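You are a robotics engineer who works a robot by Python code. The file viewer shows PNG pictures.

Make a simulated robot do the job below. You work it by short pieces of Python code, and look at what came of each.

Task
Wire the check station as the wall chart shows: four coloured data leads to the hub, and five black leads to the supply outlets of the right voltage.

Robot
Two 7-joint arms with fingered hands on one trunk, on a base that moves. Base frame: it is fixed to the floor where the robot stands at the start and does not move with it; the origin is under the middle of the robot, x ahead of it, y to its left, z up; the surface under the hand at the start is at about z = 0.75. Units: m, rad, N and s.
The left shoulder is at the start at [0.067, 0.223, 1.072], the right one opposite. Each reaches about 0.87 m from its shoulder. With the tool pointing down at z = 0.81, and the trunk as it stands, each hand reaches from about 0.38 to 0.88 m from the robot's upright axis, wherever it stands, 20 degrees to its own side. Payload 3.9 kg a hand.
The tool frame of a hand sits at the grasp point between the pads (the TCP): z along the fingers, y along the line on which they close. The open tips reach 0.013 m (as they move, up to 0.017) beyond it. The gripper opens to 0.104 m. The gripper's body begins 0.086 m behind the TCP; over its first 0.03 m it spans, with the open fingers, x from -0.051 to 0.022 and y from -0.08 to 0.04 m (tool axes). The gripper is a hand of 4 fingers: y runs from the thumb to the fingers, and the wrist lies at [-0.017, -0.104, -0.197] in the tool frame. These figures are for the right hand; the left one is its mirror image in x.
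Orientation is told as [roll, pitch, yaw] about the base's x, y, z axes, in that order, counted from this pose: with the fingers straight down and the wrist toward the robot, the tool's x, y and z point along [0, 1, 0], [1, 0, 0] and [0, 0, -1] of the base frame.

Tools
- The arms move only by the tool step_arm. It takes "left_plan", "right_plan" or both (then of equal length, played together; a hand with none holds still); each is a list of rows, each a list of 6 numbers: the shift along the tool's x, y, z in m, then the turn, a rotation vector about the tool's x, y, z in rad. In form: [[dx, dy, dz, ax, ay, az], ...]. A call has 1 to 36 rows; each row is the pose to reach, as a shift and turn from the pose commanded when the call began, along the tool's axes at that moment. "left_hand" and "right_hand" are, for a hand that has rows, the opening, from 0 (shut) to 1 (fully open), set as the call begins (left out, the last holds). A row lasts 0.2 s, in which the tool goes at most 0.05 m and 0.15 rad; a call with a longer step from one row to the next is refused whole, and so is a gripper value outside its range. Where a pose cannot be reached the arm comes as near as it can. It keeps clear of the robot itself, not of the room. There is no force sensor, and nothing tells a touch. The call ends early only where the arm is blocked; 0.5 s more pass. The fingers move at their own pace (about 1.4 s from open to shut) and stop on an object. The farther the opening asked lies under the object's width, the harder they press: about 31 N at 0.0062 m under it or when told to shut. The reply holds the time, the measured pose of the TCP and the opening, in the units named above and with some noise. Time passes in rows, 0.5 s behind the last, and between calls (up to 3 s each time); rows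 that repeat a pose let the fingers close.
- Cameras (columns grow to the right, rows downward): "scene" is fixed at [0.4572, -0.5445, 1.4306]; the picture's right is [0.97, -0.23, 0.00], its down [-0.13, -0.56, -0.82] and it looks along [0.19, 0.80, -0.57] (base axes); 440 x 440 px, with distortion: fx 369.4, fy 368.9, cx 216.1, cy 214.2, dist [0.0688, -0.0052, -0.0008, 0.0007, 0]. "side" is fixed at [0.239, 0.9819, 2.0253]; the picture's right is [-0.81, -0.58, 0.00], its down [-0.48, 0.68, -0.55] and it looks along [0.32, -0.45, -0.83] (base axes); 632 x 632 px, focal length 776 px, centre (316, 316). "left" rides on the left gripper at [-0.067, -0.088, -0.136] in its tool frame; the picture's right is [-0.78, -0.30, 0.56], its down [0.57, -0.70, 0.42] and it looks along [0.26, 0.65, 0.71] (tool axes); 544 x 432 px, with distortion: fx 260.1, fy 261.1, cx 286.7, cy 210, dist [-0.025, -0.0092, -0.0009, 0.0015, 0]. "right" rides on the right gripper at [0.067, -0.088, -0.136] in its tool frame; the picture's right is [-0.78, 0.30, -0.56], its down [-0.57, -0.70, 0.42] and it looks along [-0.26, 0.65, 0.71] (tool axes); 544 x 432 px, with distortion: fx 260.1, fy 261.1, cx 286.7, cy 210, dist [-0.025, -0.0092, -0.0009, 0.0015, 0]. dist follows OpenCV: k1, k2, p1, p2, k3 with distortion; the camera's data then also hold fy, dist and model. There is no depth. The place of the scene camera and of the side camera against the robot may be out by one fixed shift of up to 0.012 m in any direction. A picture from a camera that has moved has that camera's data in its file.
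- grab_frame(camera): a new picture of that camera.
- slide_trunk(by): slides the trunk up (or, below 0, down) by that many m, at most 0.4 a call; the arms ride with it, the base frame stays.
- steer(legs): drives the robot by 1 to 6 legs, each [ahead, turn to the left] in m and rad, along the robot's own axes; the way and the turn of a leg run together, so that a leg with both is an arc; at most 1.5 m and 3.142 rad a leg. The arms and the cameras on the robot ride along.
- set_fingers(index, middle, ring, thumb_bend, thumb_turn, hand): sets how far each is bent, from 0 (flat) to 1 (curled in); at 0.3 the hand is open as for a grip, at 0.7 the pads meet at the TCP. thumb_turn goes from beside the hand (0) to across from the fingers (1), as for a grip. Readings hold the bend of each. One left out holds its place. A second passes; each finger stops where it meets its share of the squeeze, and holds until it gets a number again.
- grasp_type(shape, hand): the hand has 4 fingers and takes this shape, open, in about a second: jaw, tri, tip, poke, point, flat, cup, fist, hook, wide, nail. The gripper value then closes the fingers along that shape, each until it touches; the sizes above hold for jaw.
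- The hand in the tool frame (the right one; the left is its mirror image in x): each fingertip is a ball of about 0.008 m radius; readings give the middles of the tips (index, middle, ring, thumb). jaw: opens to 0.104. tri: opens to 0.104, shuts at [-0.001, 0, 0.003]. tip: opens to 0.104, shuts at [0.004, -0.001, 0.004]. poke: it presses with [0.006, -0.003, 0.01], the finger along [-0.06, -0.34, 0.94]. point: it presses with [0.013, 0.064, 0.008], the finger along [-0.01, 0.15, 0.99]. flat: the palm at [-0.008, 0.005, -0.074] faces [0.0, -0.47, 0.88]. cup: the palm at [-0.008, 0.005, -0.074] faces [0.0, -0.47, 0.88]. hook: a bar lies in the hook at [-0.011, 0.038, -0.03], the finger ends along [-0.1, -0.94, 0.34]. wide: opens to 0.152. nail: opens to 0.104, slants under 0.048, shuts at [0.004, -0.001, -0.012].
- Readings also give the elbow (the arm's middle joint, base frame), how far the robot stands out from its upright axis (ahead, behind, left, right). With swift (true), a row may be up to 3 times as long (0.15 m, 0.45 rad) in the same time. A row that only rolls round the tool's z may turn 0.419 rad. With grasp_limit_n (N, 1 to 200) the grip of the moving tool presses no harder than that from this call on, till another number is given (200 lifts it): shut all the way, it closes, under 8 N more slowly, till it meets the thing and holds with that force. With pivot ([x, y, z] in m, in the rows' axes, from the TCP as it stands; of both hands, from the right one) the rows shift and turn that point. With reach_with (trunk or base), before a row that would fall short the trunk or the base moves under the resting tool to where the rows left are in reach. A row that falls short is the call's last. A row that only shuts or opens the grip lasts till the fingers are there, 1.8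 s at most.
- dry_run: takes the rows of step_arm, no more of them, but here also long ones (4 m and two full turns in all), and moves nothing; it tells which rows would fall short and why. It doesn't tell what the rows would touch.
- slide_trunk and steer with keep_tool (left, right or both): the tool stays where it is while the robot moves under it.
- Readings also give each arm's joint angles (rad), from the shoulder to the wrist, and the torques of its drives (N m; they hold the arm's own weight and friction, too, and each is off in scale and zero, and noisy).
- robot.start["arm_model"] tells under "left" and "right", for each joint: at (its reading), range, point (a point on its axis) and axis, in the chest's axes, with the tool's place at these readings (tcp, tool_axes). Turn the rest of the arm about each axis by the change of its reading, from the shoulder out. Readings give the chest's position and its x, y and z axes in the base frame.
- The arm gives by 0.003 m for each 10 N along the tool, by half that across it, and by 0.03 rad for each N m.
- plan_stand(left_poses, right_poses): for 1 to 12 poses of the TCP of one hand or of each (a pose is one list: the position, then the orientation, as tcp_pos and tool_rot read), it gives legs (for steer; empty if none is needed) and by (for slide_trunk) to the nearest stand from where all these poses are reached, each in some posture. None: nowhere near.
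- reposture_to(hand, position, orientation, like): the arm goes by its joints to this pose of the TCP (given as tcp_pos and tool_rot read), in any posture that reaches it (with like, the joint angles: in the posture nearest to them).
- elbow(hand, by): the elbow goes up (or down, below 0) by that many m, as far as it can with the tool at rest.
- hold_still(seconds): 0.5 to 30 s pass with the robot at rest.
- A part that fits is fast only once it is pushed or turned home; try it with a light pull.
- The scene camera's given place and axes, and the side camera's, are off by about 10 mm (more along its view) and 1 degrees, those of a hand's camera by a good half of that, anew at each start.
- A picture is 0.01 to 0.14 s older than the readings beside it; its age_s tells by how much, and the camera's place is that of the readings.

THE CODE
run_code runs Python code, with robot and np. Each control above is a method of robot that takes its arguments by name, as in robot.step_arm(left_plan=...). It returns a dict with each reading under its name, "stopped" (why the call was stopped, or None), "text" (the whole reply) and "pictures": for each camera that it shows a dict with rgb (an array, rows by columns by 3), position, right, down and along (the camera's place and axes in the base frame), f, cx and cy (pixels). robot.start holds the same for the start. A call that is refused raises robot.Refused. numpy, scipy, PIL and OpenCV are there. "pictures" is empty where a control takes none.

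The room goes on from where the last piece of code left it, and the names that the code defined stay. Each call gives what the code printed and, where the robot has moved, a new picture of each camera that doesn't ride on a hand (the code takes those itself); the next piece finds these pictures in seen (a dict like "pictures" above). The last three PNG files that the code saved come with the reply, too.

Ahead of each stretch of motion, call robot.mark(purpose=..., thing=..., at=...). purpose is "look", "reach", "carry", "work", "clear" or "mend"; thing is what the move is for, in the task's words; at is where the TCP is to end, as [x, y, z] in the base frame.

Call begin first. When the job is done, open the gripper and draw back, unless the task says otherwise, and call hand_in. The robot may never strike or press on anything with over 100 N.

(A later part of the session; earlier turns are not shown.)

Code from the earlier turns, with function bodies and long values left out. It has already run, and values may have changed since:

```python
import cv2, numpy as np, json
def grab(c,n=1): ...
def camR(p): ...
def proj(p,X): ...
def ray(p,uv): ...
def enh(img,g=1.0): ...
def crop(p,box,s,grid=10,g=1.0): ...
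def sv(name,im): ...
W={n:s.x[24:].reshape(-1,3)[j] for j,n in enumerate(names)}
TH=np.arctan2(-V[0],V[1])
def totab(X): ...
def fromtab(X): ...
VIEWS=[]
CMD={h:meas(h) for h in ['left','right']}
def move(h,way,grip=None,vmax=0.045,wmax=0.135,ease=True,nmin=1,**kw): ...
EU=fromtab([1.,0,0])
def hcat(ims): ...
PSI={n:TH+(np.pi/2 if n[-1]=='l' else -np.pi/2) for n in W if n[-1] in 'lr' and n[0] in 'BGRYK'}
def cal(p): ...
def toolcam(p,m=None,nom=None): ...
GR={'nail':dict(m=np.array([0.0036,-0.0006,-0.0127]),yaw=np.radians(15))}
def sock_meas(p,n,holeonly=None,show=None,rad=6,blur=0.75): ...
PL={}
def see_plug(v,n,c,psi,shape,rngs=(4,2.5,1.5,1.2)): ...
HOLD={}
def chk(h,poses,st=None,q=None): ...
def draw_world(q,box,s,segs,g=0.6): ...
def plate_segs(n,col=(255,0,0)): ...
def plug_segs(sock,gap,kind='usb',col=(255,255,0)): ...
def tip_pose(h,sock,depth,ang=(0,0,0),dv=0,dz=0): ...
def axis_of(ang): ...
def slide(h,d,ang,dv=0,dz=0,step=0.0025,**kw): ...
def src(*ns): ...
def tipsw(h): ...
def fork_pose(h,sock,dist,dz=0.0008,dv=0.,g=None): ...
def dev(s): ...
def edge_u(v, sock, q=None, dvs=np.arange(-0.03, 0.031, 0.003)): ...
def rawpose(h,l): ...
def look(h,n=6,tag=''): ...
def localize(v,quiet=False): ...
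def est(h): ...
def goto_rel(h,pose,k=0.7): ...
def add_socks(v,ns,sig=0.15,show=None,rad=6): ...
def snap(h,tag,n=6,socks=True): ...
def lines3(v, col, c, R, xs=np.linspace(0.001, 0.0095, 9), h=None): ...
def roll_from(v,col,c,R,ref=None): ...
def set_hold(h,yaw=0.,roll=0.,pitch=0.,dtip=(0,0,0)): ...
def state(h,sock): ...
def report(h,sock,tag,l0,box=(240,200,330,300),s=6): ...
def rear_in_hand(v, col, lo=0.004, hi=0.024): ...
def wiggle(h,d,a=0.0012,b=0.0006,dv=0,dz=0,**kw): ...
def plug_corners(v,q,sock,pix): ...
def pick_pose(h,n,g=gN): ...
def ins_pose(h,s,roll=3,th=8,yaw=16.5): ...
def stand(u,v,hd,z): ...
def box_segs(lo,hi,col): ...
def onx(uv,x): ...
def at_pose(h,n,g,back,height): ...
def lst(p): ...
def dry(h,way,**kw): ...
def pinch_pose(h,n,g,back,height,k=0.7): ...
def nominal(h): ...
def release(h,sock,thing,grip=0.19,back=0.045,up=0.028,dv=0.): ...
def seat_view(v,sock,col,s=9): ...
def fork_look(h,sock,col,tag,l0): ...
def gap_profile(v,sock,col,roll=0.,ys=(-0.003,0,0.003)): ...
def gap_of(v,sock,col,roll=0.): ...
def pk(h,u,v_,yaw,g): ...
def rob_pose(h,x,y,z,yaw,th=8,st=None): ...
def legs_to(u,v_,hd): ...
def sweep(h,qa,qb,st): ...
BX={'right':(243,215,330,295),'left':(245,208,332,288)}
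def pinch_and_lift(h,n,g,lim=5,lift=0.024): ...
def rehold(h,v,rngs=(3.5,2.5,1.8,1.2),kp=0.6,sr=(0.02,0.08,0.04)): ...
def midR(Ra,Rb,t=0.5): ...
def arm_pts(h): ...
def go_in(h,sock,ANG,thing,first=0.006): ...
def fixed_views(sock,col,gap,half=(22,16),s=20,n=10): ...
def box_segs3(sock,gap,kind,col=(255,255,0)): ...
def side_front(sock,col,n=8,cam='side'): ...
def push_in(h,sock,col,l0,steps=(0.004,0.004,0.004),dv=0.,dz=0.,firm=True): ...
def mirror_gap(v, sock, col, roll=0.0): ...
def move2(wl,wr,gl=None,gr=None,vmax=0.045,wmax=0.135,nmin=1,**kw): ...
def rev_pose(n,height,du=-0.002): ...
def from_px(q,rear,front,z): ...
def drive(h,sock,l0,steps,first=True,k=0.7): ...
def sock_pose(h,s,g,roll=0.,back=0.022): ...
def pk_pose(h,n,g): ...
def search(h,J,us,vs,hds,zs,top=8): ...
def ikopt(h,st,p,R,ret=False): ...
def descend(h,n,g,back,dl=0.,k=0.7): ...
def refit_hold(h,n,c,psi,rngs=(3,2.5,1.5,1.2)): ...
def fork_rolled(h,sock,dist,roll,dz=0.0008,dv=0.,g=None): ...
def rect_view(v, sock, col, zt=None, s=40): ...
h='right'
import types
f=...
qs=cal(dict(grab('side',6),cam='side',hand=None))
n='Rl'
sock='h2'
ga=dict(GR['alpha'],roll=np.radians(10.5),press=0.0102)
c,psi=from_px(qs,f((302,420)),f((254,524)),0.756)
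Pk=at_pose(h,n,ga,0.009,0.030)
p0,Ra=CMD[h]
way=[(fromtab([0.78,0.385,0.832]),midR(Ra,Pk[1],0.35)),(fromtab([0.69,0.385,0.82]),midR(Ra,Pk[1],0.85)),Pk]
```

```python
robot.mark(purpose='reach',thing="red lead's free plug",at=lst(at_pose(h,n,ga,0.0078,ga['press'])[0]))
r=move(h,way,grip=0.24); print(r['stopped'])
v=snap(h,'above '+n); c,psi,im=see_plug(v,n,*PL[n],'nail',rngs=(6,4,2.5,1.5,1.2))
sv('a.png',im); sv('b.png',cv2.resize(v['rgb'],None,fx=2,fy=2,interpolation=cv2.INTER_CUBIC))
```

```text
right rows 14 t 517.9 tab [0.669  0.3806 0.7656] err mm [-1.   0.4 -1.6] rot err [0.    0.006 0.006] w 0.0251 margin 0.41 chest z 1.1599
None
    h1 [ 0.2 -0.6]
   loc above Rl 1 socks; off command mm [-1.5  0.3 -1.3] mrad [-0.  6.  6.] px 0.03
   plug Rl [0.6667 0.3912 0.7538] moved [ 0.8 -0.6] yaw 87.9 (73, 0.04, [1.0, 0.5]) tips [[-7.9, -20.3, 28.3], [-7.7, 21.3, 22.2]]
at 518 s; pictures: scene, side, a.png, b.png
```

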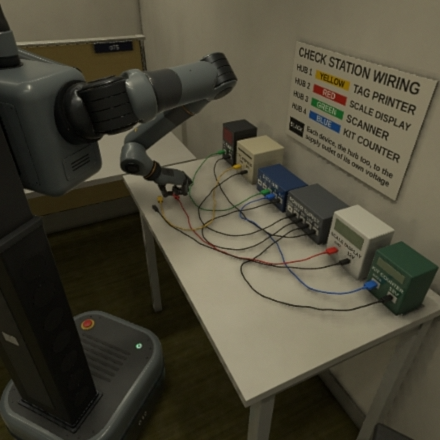

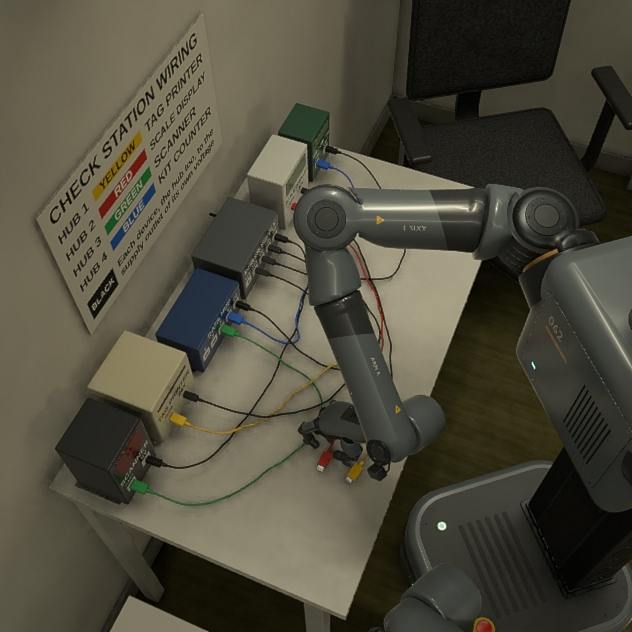

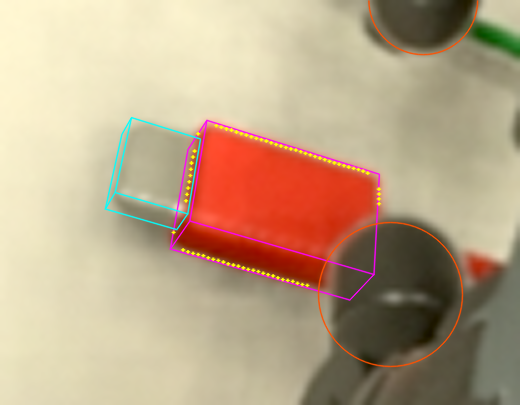

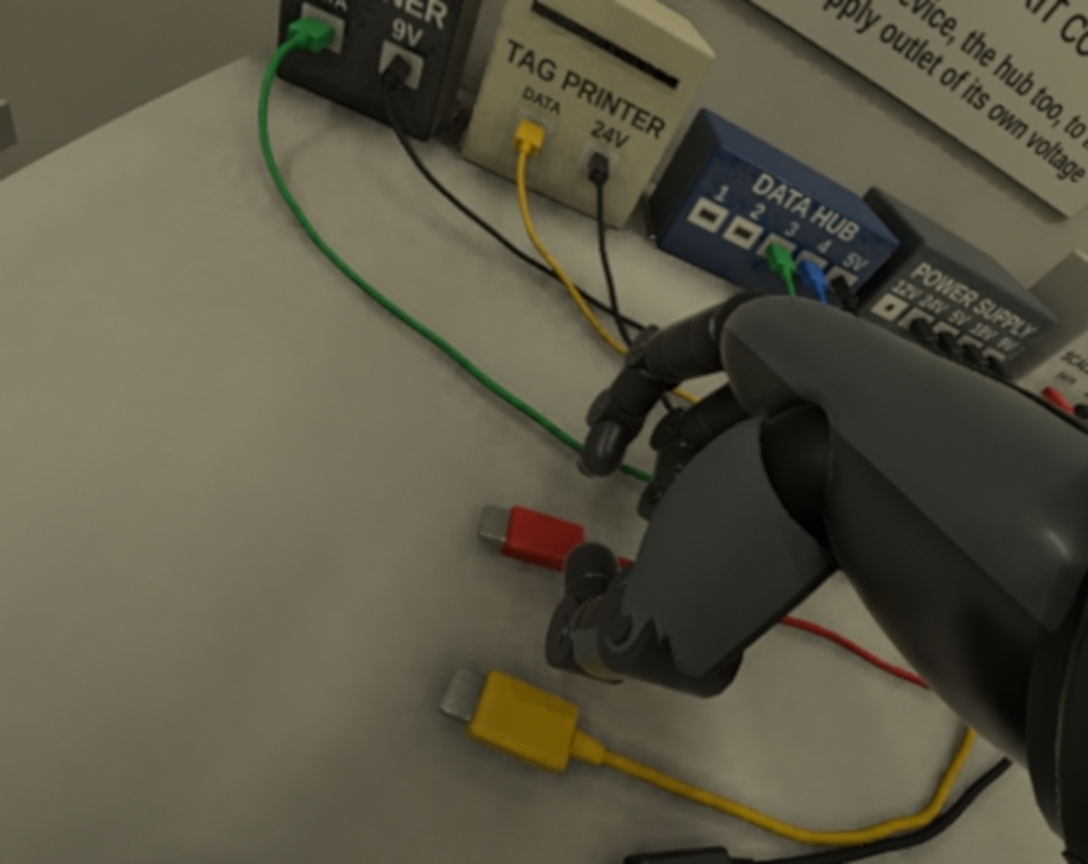

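```python
cY,pY,imY=see_plug(v,'Yl',W['Yl'].copy(),TH+np.radians(79),'nail',rngs=(8,6,4,2.5,1.5,1.2)); W['Yl']=cY; PSI['Yl']=pY
tc=toolcam(v)
for nm,px in (('tip',(590,570)),('knuckle',(578,632)),('knuckle outer',(560,660)),('mid',(615,640)),('palm low',(710,690))):
    d=ray(tc,np.array(px)/2.-0.25); d=np.ravel(d)
    for x in (-0.001,):
        t=(x-tc['position'][0])/d[0]; print(nm,np.round((tc['position']+t*d)*1e3,1))
print(np.round(v['tips']*1e3,1))
ps=grab('side',8); sv('a.png',cv2.resize(enh(ps['flt'][410:500,295:395] if 'flt' in ps else ps['rgb'][410:500,295:395],0.6),None,fx=10,fy=10,interpolation=cv2.INTER_CUBIC))
sv('b.png',crop(v,(230,250,370,400),7,10,0.6))
```

```text
plug Yl [0.6095 0.3932 0.7538] moved [ 0.  -1.2] yaw 76.9 (89, 0.11, [1.0, 0.5]) tips [[7.2, -77.6, 28.3], [-0.5, -36.7, 22.2]]
tip [ -1.  -19.1 -10.4]
knuckle [ -1.  -39.2 -14.1]
knuckle outer [ -1.  -46.5  -9. ]
mid [ -1.  -44.  -32.6]
palm low [ -1.  -57.8 -66.2]
[[  8.9  19.3 -12.2]
 [-11.5  -3.6 -46.3]
 [-30.   -6.2 -53.6]
 [  1.  -22.  -13.3]]
at 518 s; pictures: a.png, b.png
```

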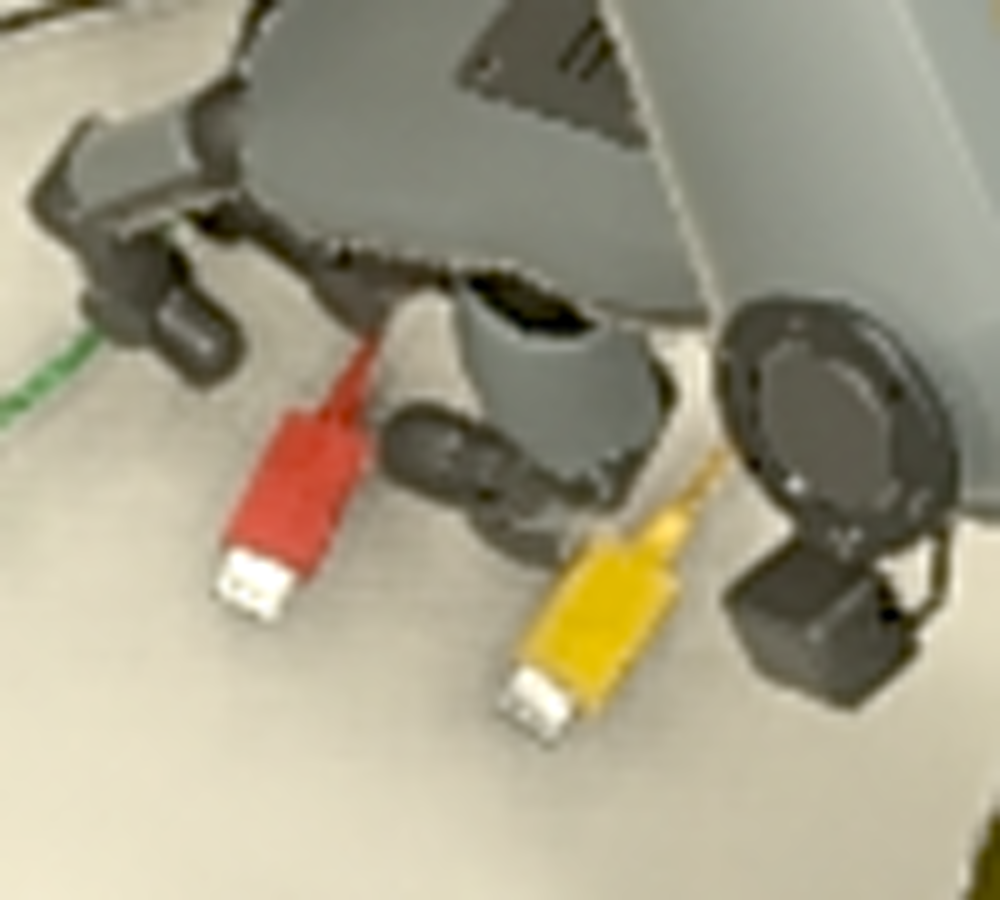

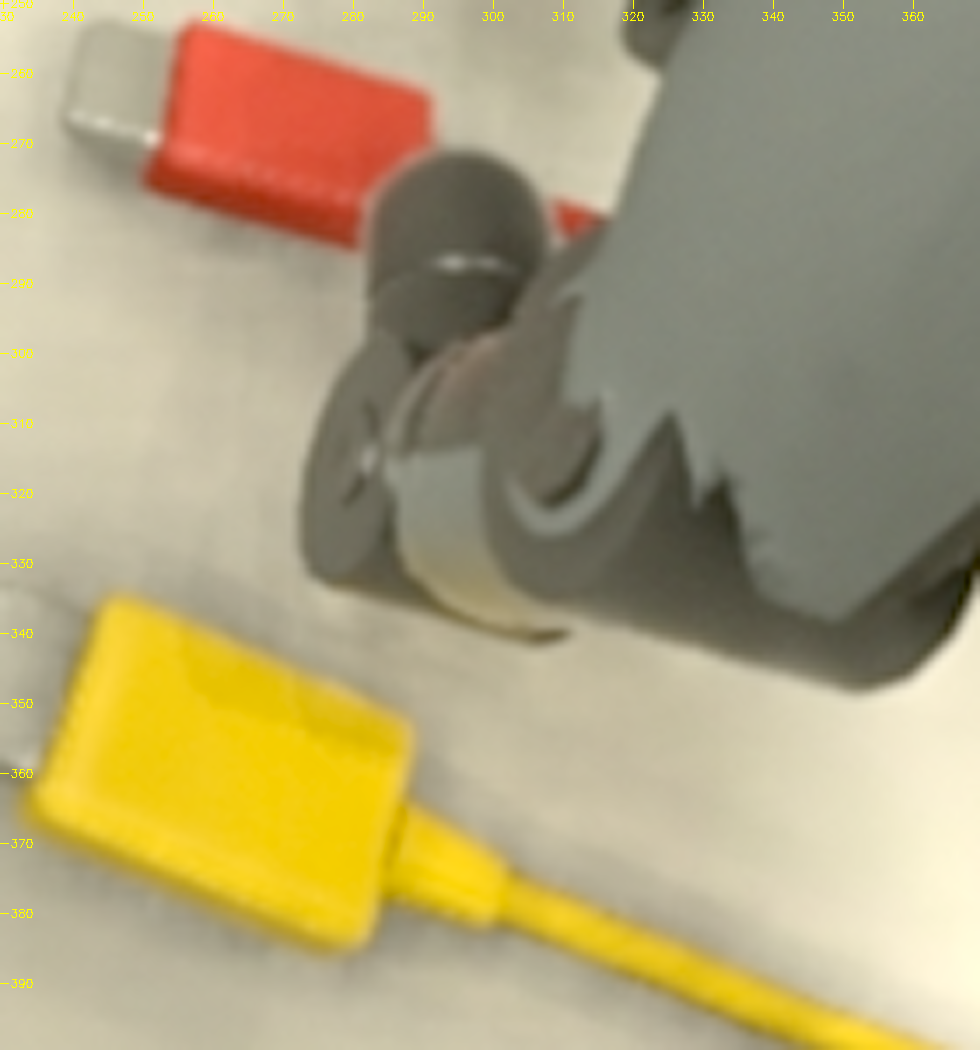

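```python
v,T=descend(h,n,ga,0.0080,dl=0.0,k=0.7); print(np.round(T*1e3,1).tolist())
sv('a.png',crop(v,(230,200,370,400),5,10,0.6))
```

```text
right rows 4 t 519.2 tab [0.6714 0.3806 0.7484] err mm [-0.2  0.3  0.1] rot err [-0.007  0.002  0.004] w 0.0252 margin 0.43 chest z 1.16
    h1 [ 0.5 -0.7]
   loc down Rl 1 socks; off command mm [-0.9 -0.3 -0.2] mrad [-6.  2.  6.] px 0.05
   plug Rl [0.6674 0.391  0.7538] moved [ 0.7 -0.2] yaw 88.0 (74, 0.04, [0.9, 0.4]) tips [[-8.6, -21.8, 10.7], [-8.1, 18.9, 4.3]]
[[-8.6, -21.8, 10.7], [-8.1, 18.9, 4.3]]
at 519 s; pictures: scene, side, a.png
```

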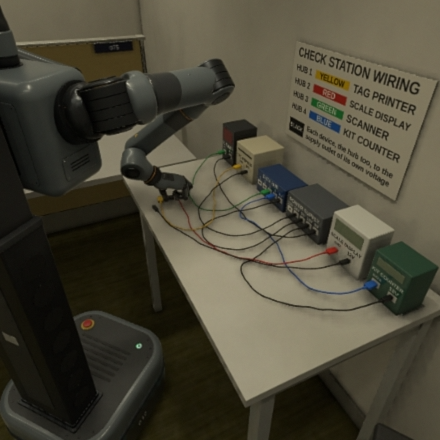

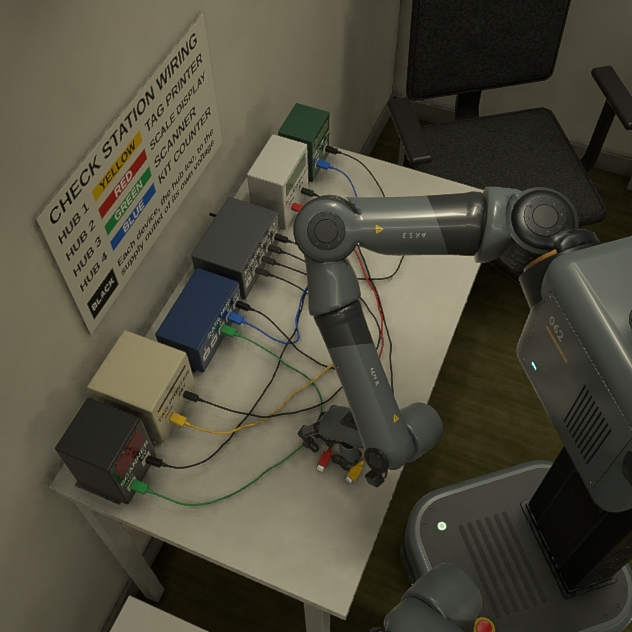

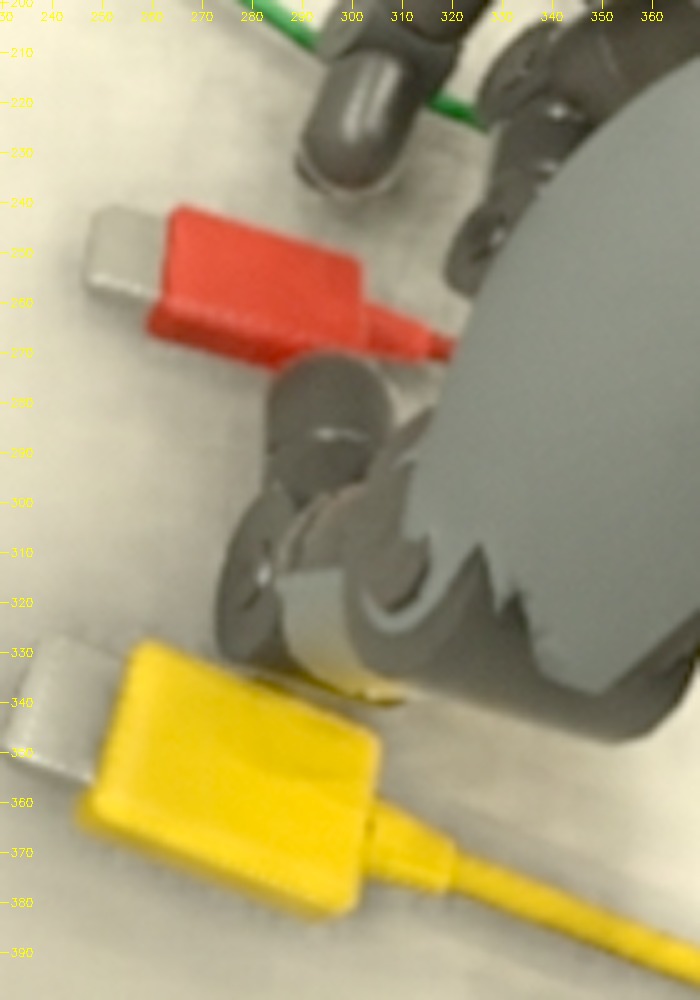

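```python
robot.mark(purpose='carry',thing="red lead's plug to hub socket 2",at=lst(W['h2']-EU*0.03))
im=pinch_and_lift(h,n,ga); sv('a.png',im)
```

```text
right rows 1 t 520.3 tab [0.6717 0.3811 0.7476] err mm [ 0.1  0.8 -0.7] rot err [-0.007  0.002  0.004] w 0.0138 margin 0.43 chest z 1.1599
    h1 [ 0.6 -0.7]
   loc pinch Rl 1 socks; off command mm [-0.9  0.2 -0.8] mrad [-6.  1.  5.] px 0.05
   plug Rl [0.6691 0.3911 0.7538] moved [1.7 0.1] yaw 87.8 (61, 0.05, [0.5, 0.4]) tips [[-8.2, -13.4, 9.0], [-8.2, 16.9, 4.1]]
pinch Rl shift mm [-0.03 -0.08  0.  ] rot deg [-0.   0.6 -0.1] dim [-0.  -0.1] [(61, 0.05)] tip moved [-0.07 -0.16 -0.33]
right rows 4 t 521.5 tab [0.6711 0.3809 0.7692] err mm [-0.5  0.5 -3.1] rot err [-0.008  0.002  0.007] w 0.0114 margin 0.41 chest z 1.1599
    h1 [0.  0.2]
   loc lift Rl 1 socks; off command mm [-0.5  0.2 -1.5] mrad [-7.  2.  6.] px 0.04
lift Rl shift mm [ 0.48  1.11 -0.07] rot deg [ 0.1  0.1 -1.3] dim [ 0.1 -0.9] [(58, 0.07)] tip moved [ 0.46  0.4  -0.15]
   in hand: pinch moved [ 0.5   1.13 -0.15] tip turned [ 0.   -0.45  0.5 ] fit rpy [ 0.1 -0.5 -1.1]
   tips [[7.5, 12.6, -12.4], [0.8, -17.3, -13.2]] [[8.7, 11.3, -12.0], [0.6, -16.3, -12.9]]
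at 522 s; pictures: scene, side, a.png
```

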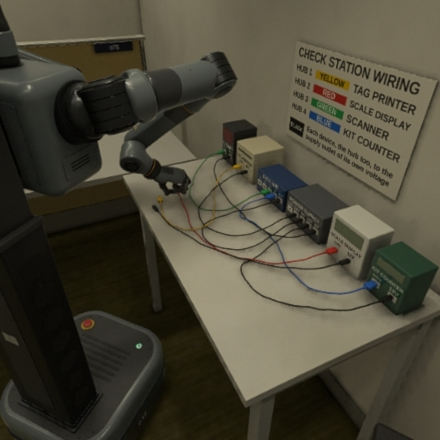

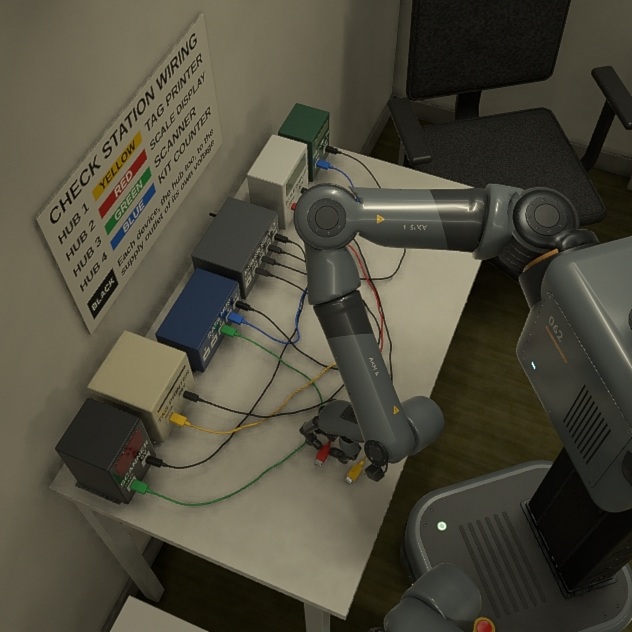

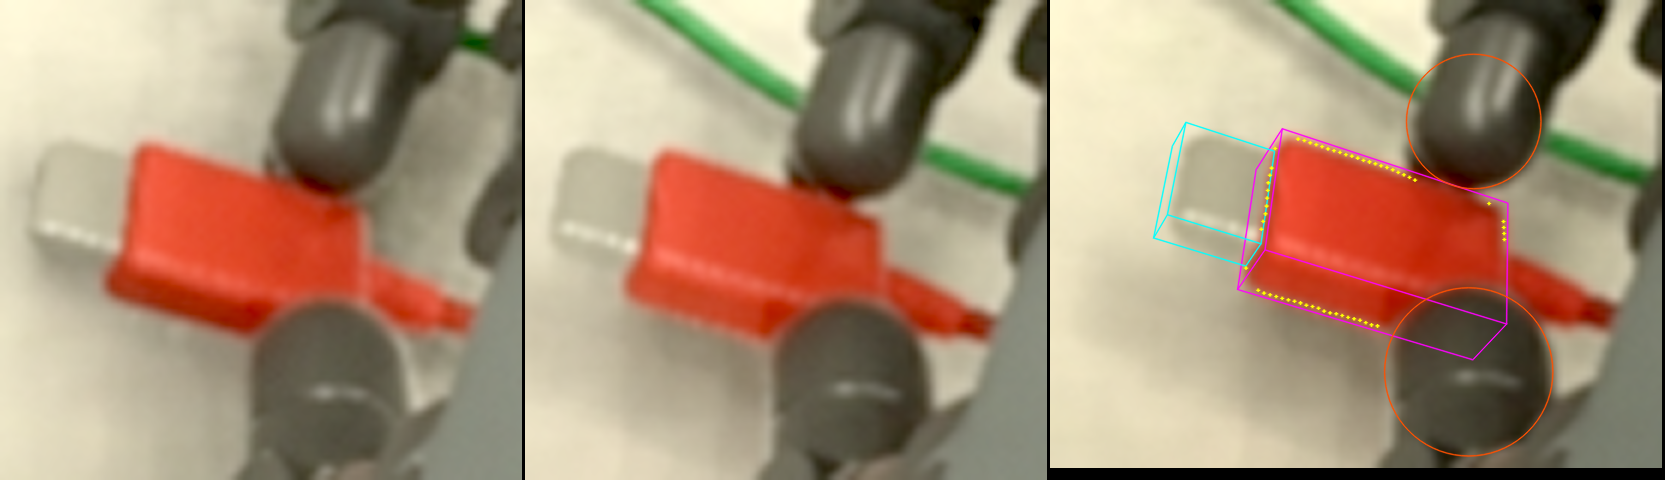

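```python
H=HOLD[h]; o0,_=roll_from(H['ref'],'R',H['c1'],H['R1']); roll_from(H['views'][-1],'R',H['c'],H['R'],o0)
ANG=(0,0,0); H['roll']=3.5; _=rehold(h,H['views'][-1])
Pe=tip_pose(h,sock,-0.06,ANG,dz=0.002); p0,Ra=CMD[h]
way=[(fromtab([0.685,0.375,0.815]),midR(Ra,Pe[1],0.15)),(fromtab([0.745,0.33,0.845]),midR(Ra,Pe[1],0.55)),(fromtab([0.81,0.28,0.82]),midR(Ra,Pe[1],0.92)),Pe]
print(chk(h,way+[tip_pose(h,sock,0.012,ANG)])); dry(h,way,vmax=0.035); print(np.round(totab(Pe[0]),4))
```

```text
edges mm [-7.6   8.92 13.07] slopes deg [-0.5 -1.5 -0.1] scatter [0.04 0.11 0.04] top 16.52 side 4.15 total 20.67
   edges mm [-7.21  7.8  12.65] slopes deg [0.7 1.5 0.4] scatter [0.04 0.09 0.05] top 15.02 side 4.85 total 19.87 | thumb side up by [6.9 7.3 6.5]
lift Rl shift mm [-0.01 -0.06  0.  ] rot deg [ 0.1  1.  -0.5] dim [ 0.1 -0.9] [(58, 0.07)] tip moved [-0.07 -0.35 -0.54]
   in hand: pinch moved [ 0.51  1.16 -0.15] tip turned [ 0.   -0.48  0.54] fit rpy [ 0.1 -0.5 -1.2]
[0.45, 0.34, 0.27, 0.28, 0.28]
dry: every row is in reach | right fingertips at the last pose, as now bent (base frame): [[0.77, 0.44, 0.8], [0.743, 0.46, 0.832], [0.722, 0.463, 0.835], [0.762, 0.467, 0.794]]
[0.846  0.2627 0.7861]
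at 522 s; pictures: scene, side
```

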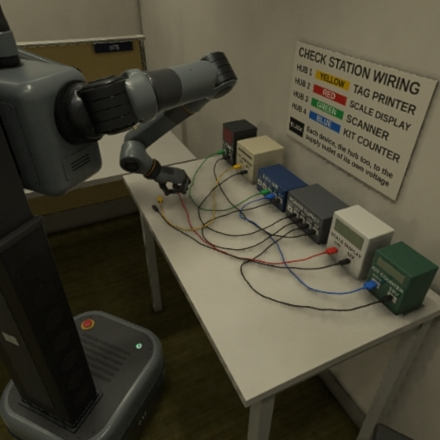

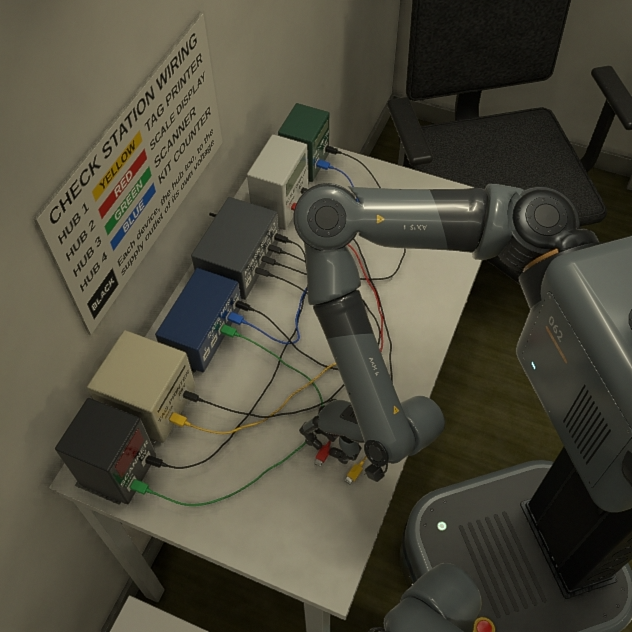

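```python
H['roll']=7; _=rehold(h,H['views'][-1]); _=rehold(h,H['views'][-1])
Pe=tip_pose(h,sock,-0.06,ANG,dz=0.003); p0,Ra=CMD[h]
way=[(fromtab([0.685,0.372,0.80]),midR(Ra,Pe[1],0.15)),(fromtab([0.745,0.325,0.818]),midR(Ra,Pe[1],0.55)),(fromtab([0.81,0.278,0.805]),midR(Ra,Pe[1],0.92)),Pe]
print(chk(h,way+[tip_pose(h,sock,0.012,ANG)]))
r=move(h,way,grip=0,grasp_limit_n=14,vmax=0.03,wmax=0.12); print(r['stopped'])
v=snap(h,'before '+sock); im=rehold(h,v,rngs=(5,3.5,2.5,1.8,1.2)); roll_from(v,'R',H['c'],H['R'],o0); e=state(h,sock); print(np.round(v['tips'][[0,3]]*1e3,1).tolist())
sv('a.png',cv2.resize(v['rgb'],None,fx=2,fy=2,interpolation=cv2.INTER_CUBIC)); sv('b.png',hcat([crop(v,BX[h],6,10,0.6),im]))
```

```text
lift Rl shift mm [-0.08 -0.12  0.  ] rot deg [ 0.   1.7 -1.1] dim [ 0.2 -0.5] [(59, 0.07)] tip moved [-0.19 -0.75 -0.94]
   in hand: pinch moved [ 0.41  1.13 -0.15] tip turned [ 0.   -0.48  0.54] fit rpy [ 3.6  0.2 -1.7]
lift Rl shift mm [-0.04 -0.09  0.03] rot deg [-0.   2.  -1.7] dim [ 0.2 -0.1] [(58, 0.07)] tip moved [-0.18 -1.03 -1.11]
   in hand: pinch moved [ 0.33  1.11 -0.15] tip turned [ 0.   -0.5   0.57] fit rpy [ 7.   0.7 -2.1]
[0.44, 0.35, 0.25, 0.24, 0.24]
right rows 15 t 525.2 tab [0.8448 0.2624 0.7847] err mm [-1.5 -0.1 -2.6] rot err [-0.001  0.002  0.004] w 0.0104 margin 0.19 chest z 1.1589
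None
    h1(x) [-3.  -0.2] | h2(x) [-2.2 -0.8]
   loc before h2 0 socks; off command mm [-0.3  0.1 -2.1] mrad [-2.  1.  3.] px 
before h2 shift mm [-0.03  0.32 -0.04] rot deg [-0.   2.4 -1. ] dim [-0.  -0.1] [(50, 0.04)] tip moved [-0.19 -0.24 -1.41]
   in hand: pinch moved [ 0.23  1.48 -0.19] tip turned [ 0.   -0.22  0.25] fit rpy [ 7.   0.9 -1.4]
   edges mm [-9.39  8.13 14.42] slopes deg [1.1 4.8 0.9] scatter [1.35 0.08 0.04] top 17.52 side 6.29 total 23.82 | thumb side up by [ -3.6  28.4 -15.6]
   tip depth -60.4 lat 0.82 up 0.43 rpy [-0.1  0.7  0.6]
[[7.1, 10.9, -11.7], [-0.6, -16.4, -13.4]]
at 525 s; pictures: scene, side, a.png, b.png
```

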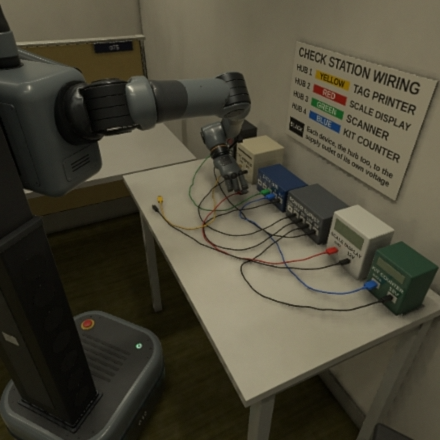

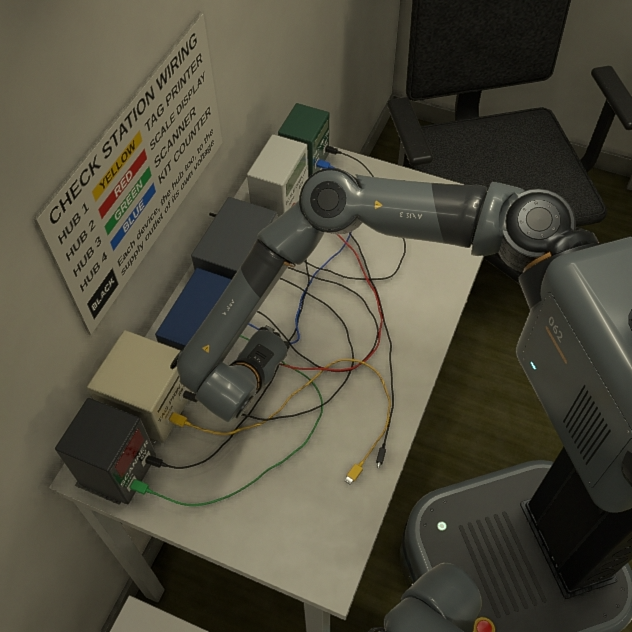

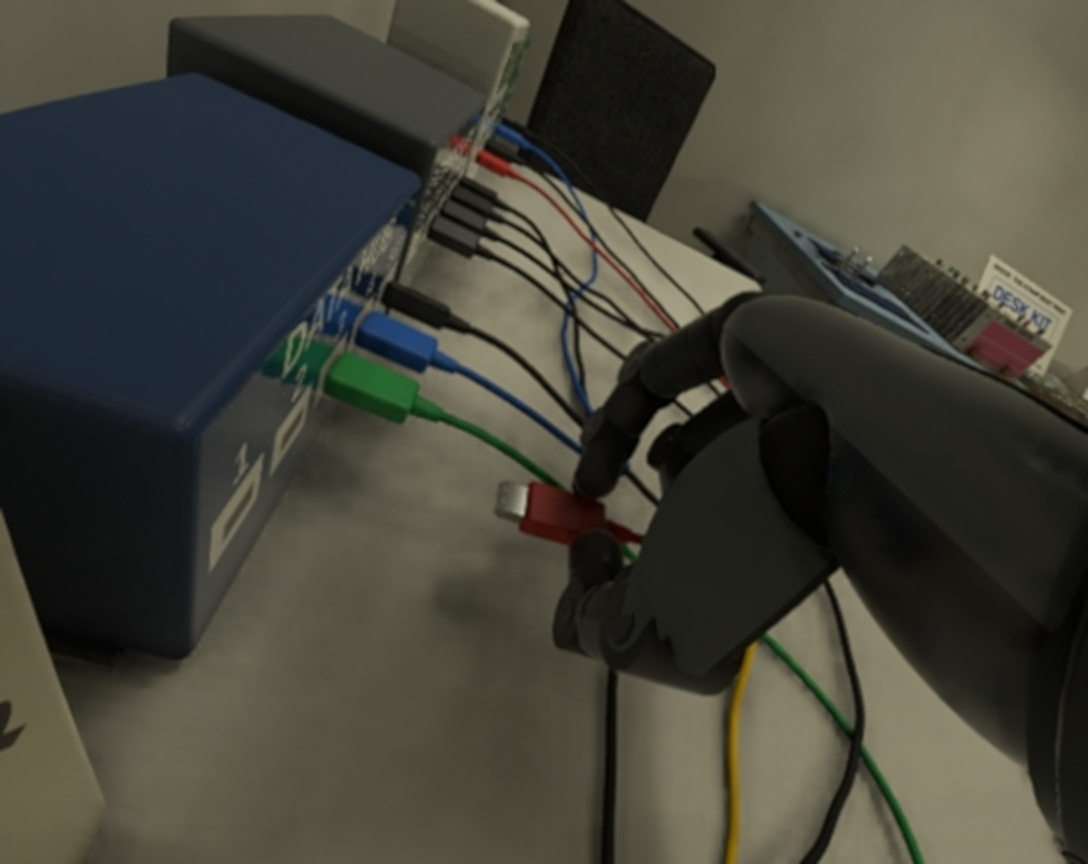

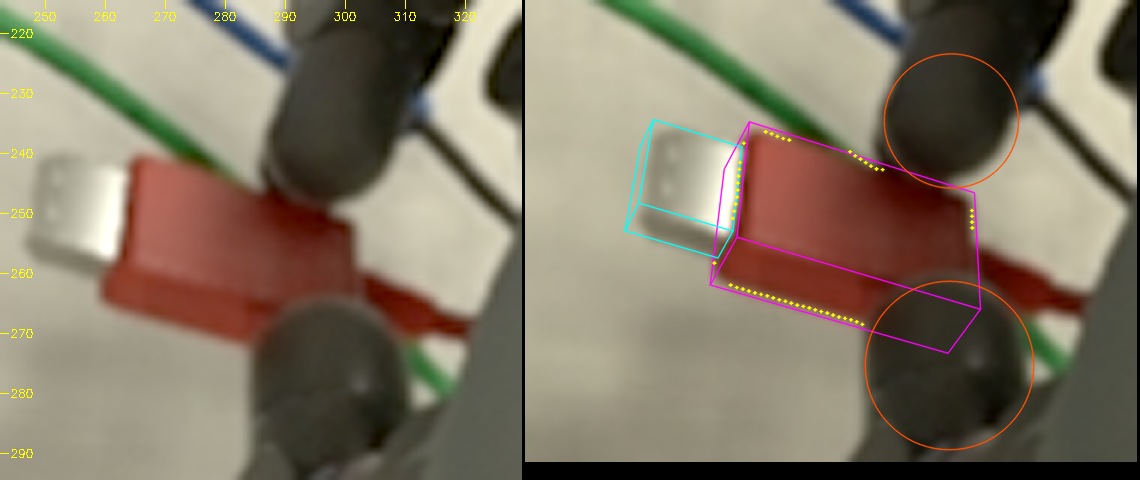

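```python
q=cal(v); box=(95,165,215,295)
sv('a.png',hcat([crop(v,box,7,10,0.6),draw_world(q,box,7,plate_segs('h1')+plate_segs('h2')+plug_segs('h3',0.001,'usb'))]))
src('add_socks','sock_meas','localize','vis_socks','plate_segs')
```

```text
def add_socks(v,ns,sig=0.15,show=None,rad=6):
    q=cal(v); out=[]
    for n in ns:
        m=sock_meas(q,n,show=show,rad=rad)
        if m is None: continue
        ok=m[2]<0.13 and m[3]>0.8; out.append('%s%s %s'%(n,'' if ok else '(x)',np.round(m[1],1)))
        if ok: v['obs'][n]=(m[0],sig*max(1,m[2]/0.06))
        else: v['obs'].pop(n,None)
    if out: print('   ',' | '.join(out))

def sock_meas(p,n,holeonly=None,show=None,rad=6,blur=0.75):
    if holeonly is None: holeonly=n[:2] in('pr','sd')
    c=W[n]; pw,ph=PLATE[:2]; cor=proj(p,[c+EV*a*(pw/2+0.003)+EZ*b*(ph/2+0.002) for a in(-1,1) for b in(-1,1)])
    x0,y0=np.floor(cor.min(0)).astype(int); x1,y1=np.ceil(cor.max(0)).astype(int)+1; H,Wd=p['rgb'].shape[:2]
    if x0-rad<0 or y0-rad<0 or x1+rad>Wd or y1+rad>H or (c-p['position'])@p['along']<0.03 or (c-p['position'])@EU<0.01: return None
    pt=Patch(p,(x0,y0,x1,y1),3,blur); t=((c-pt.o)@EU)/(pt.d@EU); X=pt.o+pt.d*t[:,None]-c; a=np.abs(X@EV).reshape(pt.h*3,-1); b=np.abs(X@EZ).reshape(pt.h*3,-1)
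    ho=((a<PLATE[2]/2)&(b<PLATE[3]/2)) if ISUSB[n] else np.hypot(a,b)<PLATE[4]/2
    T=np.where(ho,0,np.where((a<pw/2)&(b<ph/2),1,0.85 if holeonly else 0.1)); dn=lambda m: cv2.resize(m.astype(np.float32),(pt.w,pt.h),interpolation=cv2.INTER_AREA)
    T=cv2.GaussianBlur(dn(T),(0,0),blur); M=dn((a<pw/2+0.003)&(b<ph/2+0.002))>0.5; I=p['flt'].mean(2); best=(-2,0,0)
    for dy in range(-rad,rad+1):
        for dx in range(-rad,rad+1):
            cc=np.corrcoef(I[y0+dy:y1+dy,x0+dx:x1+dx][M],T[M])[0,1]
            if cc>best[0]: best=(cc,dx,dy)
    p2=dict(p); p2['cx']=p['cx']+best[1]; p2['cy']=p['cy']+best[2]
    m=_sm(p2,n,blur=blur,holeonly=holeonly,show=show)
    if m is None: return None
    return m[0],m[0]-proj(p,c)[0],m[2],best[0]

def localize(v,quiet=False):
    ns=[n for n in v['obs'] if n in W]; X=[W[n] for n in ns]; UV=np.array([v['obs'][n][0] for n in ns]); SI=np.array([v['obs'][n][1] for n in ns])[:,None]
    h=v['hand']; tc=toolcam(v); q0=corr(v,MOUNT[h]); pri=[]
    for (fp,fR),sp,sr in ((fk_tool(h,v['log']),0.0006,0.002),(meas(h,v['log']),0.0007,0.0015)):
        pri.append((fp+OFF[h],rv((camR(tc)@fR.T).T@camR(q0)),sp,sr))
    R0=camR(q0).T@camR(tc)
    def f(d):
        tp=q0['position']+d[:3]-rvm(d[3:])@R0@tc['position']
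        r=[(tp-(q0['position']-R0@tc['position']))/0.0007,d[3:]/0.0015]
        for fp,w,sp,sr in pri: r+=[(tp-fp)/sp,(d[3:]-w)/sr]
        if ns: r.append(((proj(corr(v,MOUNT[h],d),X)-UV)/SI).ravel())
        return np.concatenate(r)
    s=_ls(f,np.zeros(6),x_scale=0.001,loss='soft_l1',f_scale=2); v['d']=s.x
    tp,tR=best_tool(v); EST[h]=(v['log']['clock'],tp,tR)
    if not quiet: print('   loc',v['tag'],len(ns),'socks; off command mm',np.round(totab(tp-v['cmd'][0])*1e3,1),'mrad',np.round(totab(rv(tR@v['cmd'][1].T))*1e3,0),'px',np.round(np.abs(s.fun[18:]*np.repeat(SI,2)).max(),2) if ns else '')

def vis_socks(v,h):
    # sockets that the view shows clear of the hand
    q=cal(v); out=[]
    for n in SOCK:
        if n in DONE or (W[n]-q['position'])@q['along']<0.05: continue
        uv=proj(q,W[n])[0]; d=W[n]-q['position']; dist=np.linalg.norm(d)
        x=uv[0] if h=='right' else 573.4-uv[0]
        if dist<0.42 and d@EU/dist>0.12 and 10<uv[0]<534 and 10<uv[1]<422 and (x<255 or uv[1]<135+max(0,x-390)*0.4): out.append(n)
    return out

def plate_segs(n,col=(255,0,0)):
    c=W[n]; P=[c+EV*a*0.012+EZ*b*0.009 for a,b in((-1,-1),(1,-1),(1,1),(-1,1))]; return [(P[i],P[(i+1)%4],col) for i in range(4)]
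at 525 s; pictures: a.png
```

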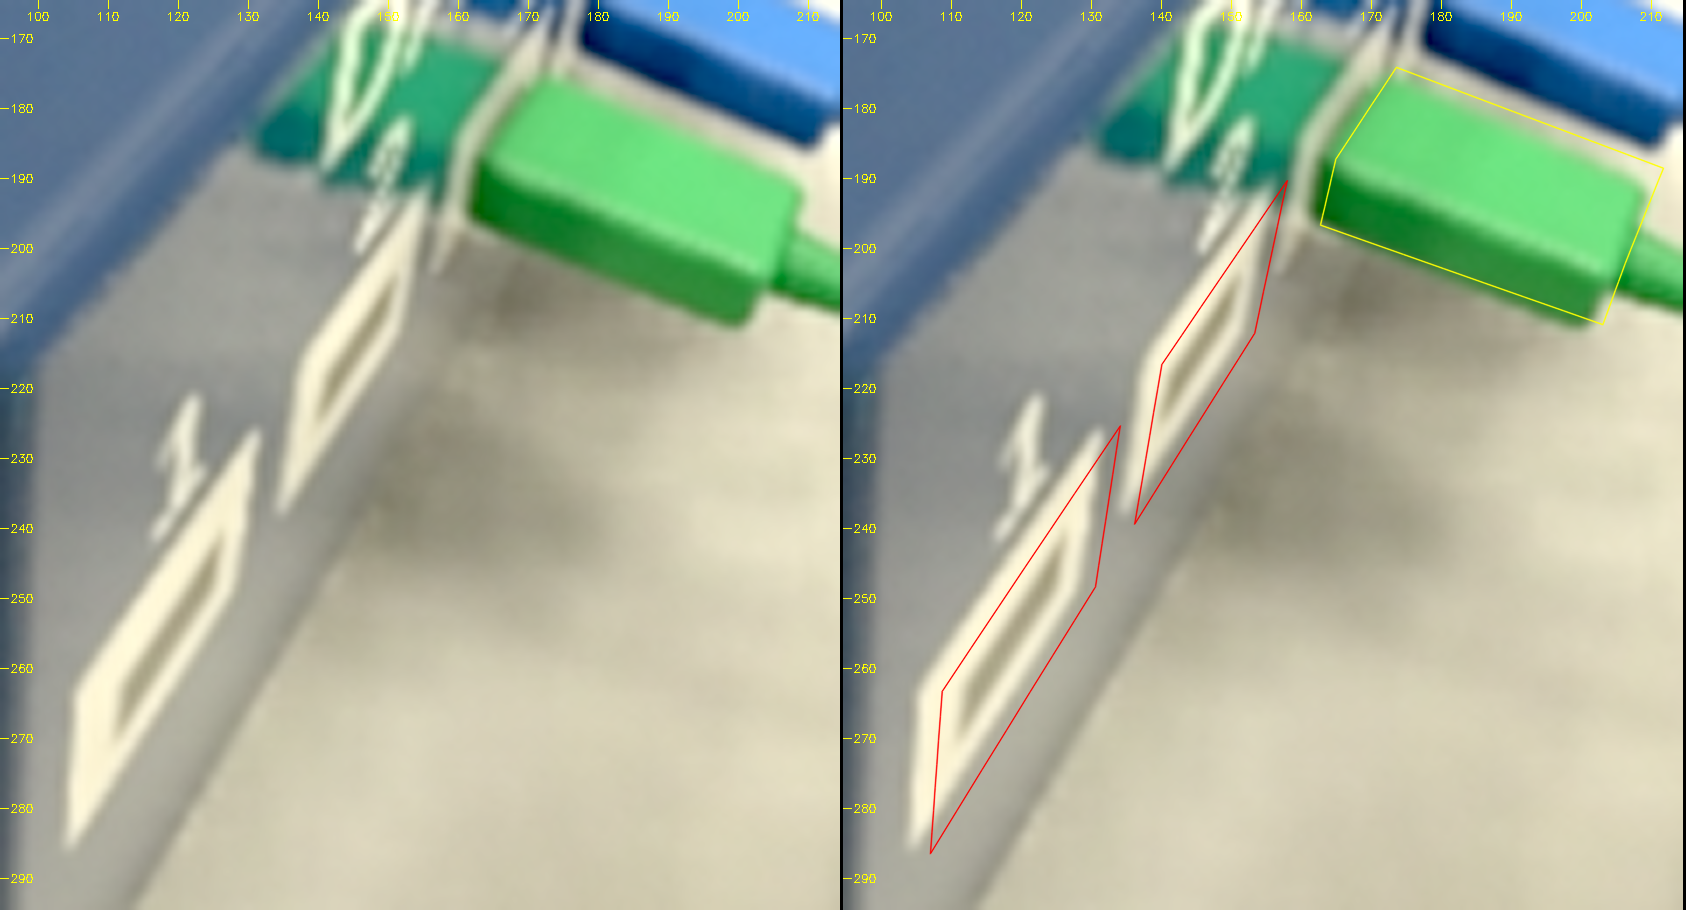

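```python
for s_ in ('h1','h2'):
    m=sock_meas(cal(v),s_); print(s_,np.round(m[1],2),round(m[2],3),round(m[3],2)); v['obs'][s_]=(m[0],0.25)
localize(v); e=state(h,sock); q=cal(v)
sv('a.png',draw_world(q,box,7,plate_segs('h1')+plate_segs('h2')+plug_segs('h3',0.001,'usb')))
print(roll_from(v,'R',H['c'],H['R'],o0) and '')
o1,d_=lines3(v,'R',H['c'],H['R'],xs=np.r_[np.linspace(0.0095,0.0115,4),np.linspace(-0.002,0.0,4)]); print(np.round(o1[:,:3]*1e3,2))
for vv in H['views']: print(vv['tag'],np.round(lines3(vv,'R',H['c'],H['R'],xs=np.r_[np.linspace(0.0095,0.0115,4),np.linspace(-0.001,0.001,4)])[0][:,0]*1e3,2))
```

```text
h1 [-2.98  0.67] 0.141 0.91
h2 [-2.26 -0.02] 0.145 0.87
   loc before h2 2 socks; off command mm [-1.3 -0.5 -2. ] mrad [-1.  1.  3.] px 0.21
   tip depth -61.4 lat 0.21 up 0.50 rpy [-0.1  0.7  0.6]
   edges mm [-9.39  8.13 14.42] slopes deg [1.1 4.8 0.9] scatter [1.35 0.08 0.04] top 17.52 side 6.29 total 23.82 | thumb side up by [ -3.6  28.4 -15.6]

[[-7.5300e+00  1.2470e+01  1.0000e-01]
 [ 8.1600e+00  5.7450e+01  8.0000e-02]
 [ 1.3870e+01  1.1559e+02  4.5000e-01]]
pinch Rl [-9.62  8.57 13.  ]
lift Rl [-8.24  8.3  13.28]
lift Rl [-8.24  8.3  13.28]
lift Rl [-8.24  8.3  13.28]
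lift Rl [-8.24  8.3  13.28]
before h2 [-7.63  8.17 14.17]
at 525 s; pictures: a.png
```

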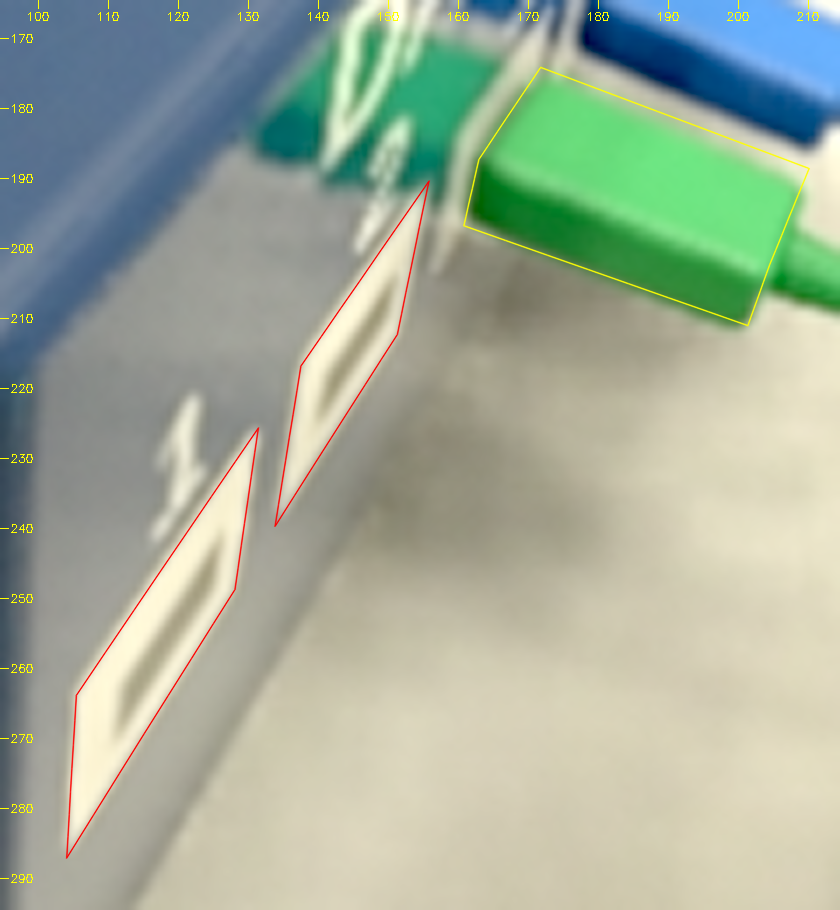

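```python
tc=toolcam(v)
for roll in (7,8.5):
    H['roll']=roll; set_hold(h,roll=roll)
    for dep in (-0.06,0,0.014):
        p,R=tip_pose(h,sock,dep,ANG); print(roll,dep,'cam',np.round(totab(p+R@tc['position']),3),'wrist',np.round(totab(p+R@np.array([-0.017,-0.104,-0.197])),3))
for V_ in VIEWS:
    if V_['tag'] in ('in prP','in prD') : q_=cal(V_); last=(V_['tag'],np.round(totab(q_['position']),3)); print(last)
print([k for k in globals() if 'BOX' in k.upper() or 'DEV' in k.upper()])
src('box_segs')
```

```text
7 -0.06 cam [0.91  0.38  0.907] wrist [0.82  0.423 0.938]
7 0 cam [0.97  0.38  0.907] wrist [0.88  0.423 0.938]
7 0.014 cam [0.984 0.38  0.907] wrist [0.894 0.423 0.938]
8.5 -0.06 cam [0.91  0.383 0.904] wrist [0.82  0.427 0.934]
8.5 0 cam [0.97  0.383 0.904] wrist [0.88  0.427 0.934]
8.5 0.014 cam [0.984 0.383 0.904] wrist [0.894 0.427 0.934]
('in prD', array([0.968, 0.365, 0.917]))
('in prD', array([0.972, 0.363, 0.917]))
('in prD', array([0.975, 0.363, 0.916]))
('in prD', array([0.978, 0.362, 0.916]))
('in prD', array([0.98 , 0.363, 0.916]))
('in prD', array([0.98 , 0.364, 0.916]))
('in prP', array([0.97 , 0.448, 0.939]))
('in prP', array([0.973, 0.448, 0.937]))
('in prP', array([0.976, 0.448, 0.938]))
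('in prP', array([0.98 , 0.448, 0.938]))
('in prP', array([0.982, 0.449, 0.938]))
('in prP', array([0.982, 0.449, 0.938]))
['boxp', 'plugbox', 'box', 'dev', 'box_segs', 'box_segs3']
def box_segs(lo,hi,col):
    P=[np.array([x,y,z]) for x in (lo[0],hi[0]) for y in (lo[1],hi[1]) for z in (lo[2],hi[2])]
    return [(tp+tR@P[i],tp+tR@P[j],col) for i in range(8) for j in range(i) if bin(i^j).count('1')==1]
at 525 s; pictures: none, as the robot has not moved
```

```python
def onu(q,px,u):
    d=np.ravel(ray(q,np.array(px,float))); t=(u-totab(q['position'])[0])/(d@EU); return totab(q['position']+t*d)
Vb=[x for x in VIEWS if x['tag']=='before prP'][-1]; Va=[x for x in VIEWS if x['tag']=='after prP'][-1]; Vr=[x for x in VIEWS if x['tag']=='above Rl'][-1]
print(np.round(onu(cal(Vb),(131,47),0.942),4),np.round(onu(cal(Va),(159,121),0.942),4),np.round(onu(cal(Vr),(357,28),0.942),4))
print('hub top', np.round(onu(cal(v),(97,214),0.942),4))
# camera housing in the side picture taken above the red plug
ps2=cal(dict(ps,cam='side',hand=None)); C=cal(Vr)['position']; print('cam px',proj(ps2,C), 'mm/px',np.linalg.norm(C-ps2['position'])/776*1e3)
Rc=camR(cal(Vr))
segs=[(C,C+Rc[:,0]*0.015,(255,0,0)),(C,C+Rc[:,1]*0.015,(0,255,0)),(C,C+Rc[:,2]*0.015,(0,0,255))]
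sv('a.png',draw_world(ps2,(355,450,400,495),20,segs))
pn=grab('scene',8); qn=cal(dict(pn,cam='scene',hand=None)); C2=cal(v)['position']; u_=proj(qn,C2)[0].astype(int); Rc2=camR(cal(v))
sv('b.png',draw_world(qn,(u_[0]-40,u_[1]-35,u_[0]+40,u_[1]+45),12,[(C2,C2+Rc2[:,0]*0.015,(255,0,0)),(C2,C2+Rc2[:,1]*0.015,(0,255,0)),(C2,C2+Rc2[:,2]*0.015,(0,0,255))]))
```

```text
[0.942  0.3479 0.8706] [0.942  0.3462 0.8694] [0.942  0.3489 0.8729]
hub top [0.942  0.314  0.8323]
cam px [[369.47117657 472.15044473]] mm/px 1.5543426002156895
at 525 s; pictures: a.png, b.png
```

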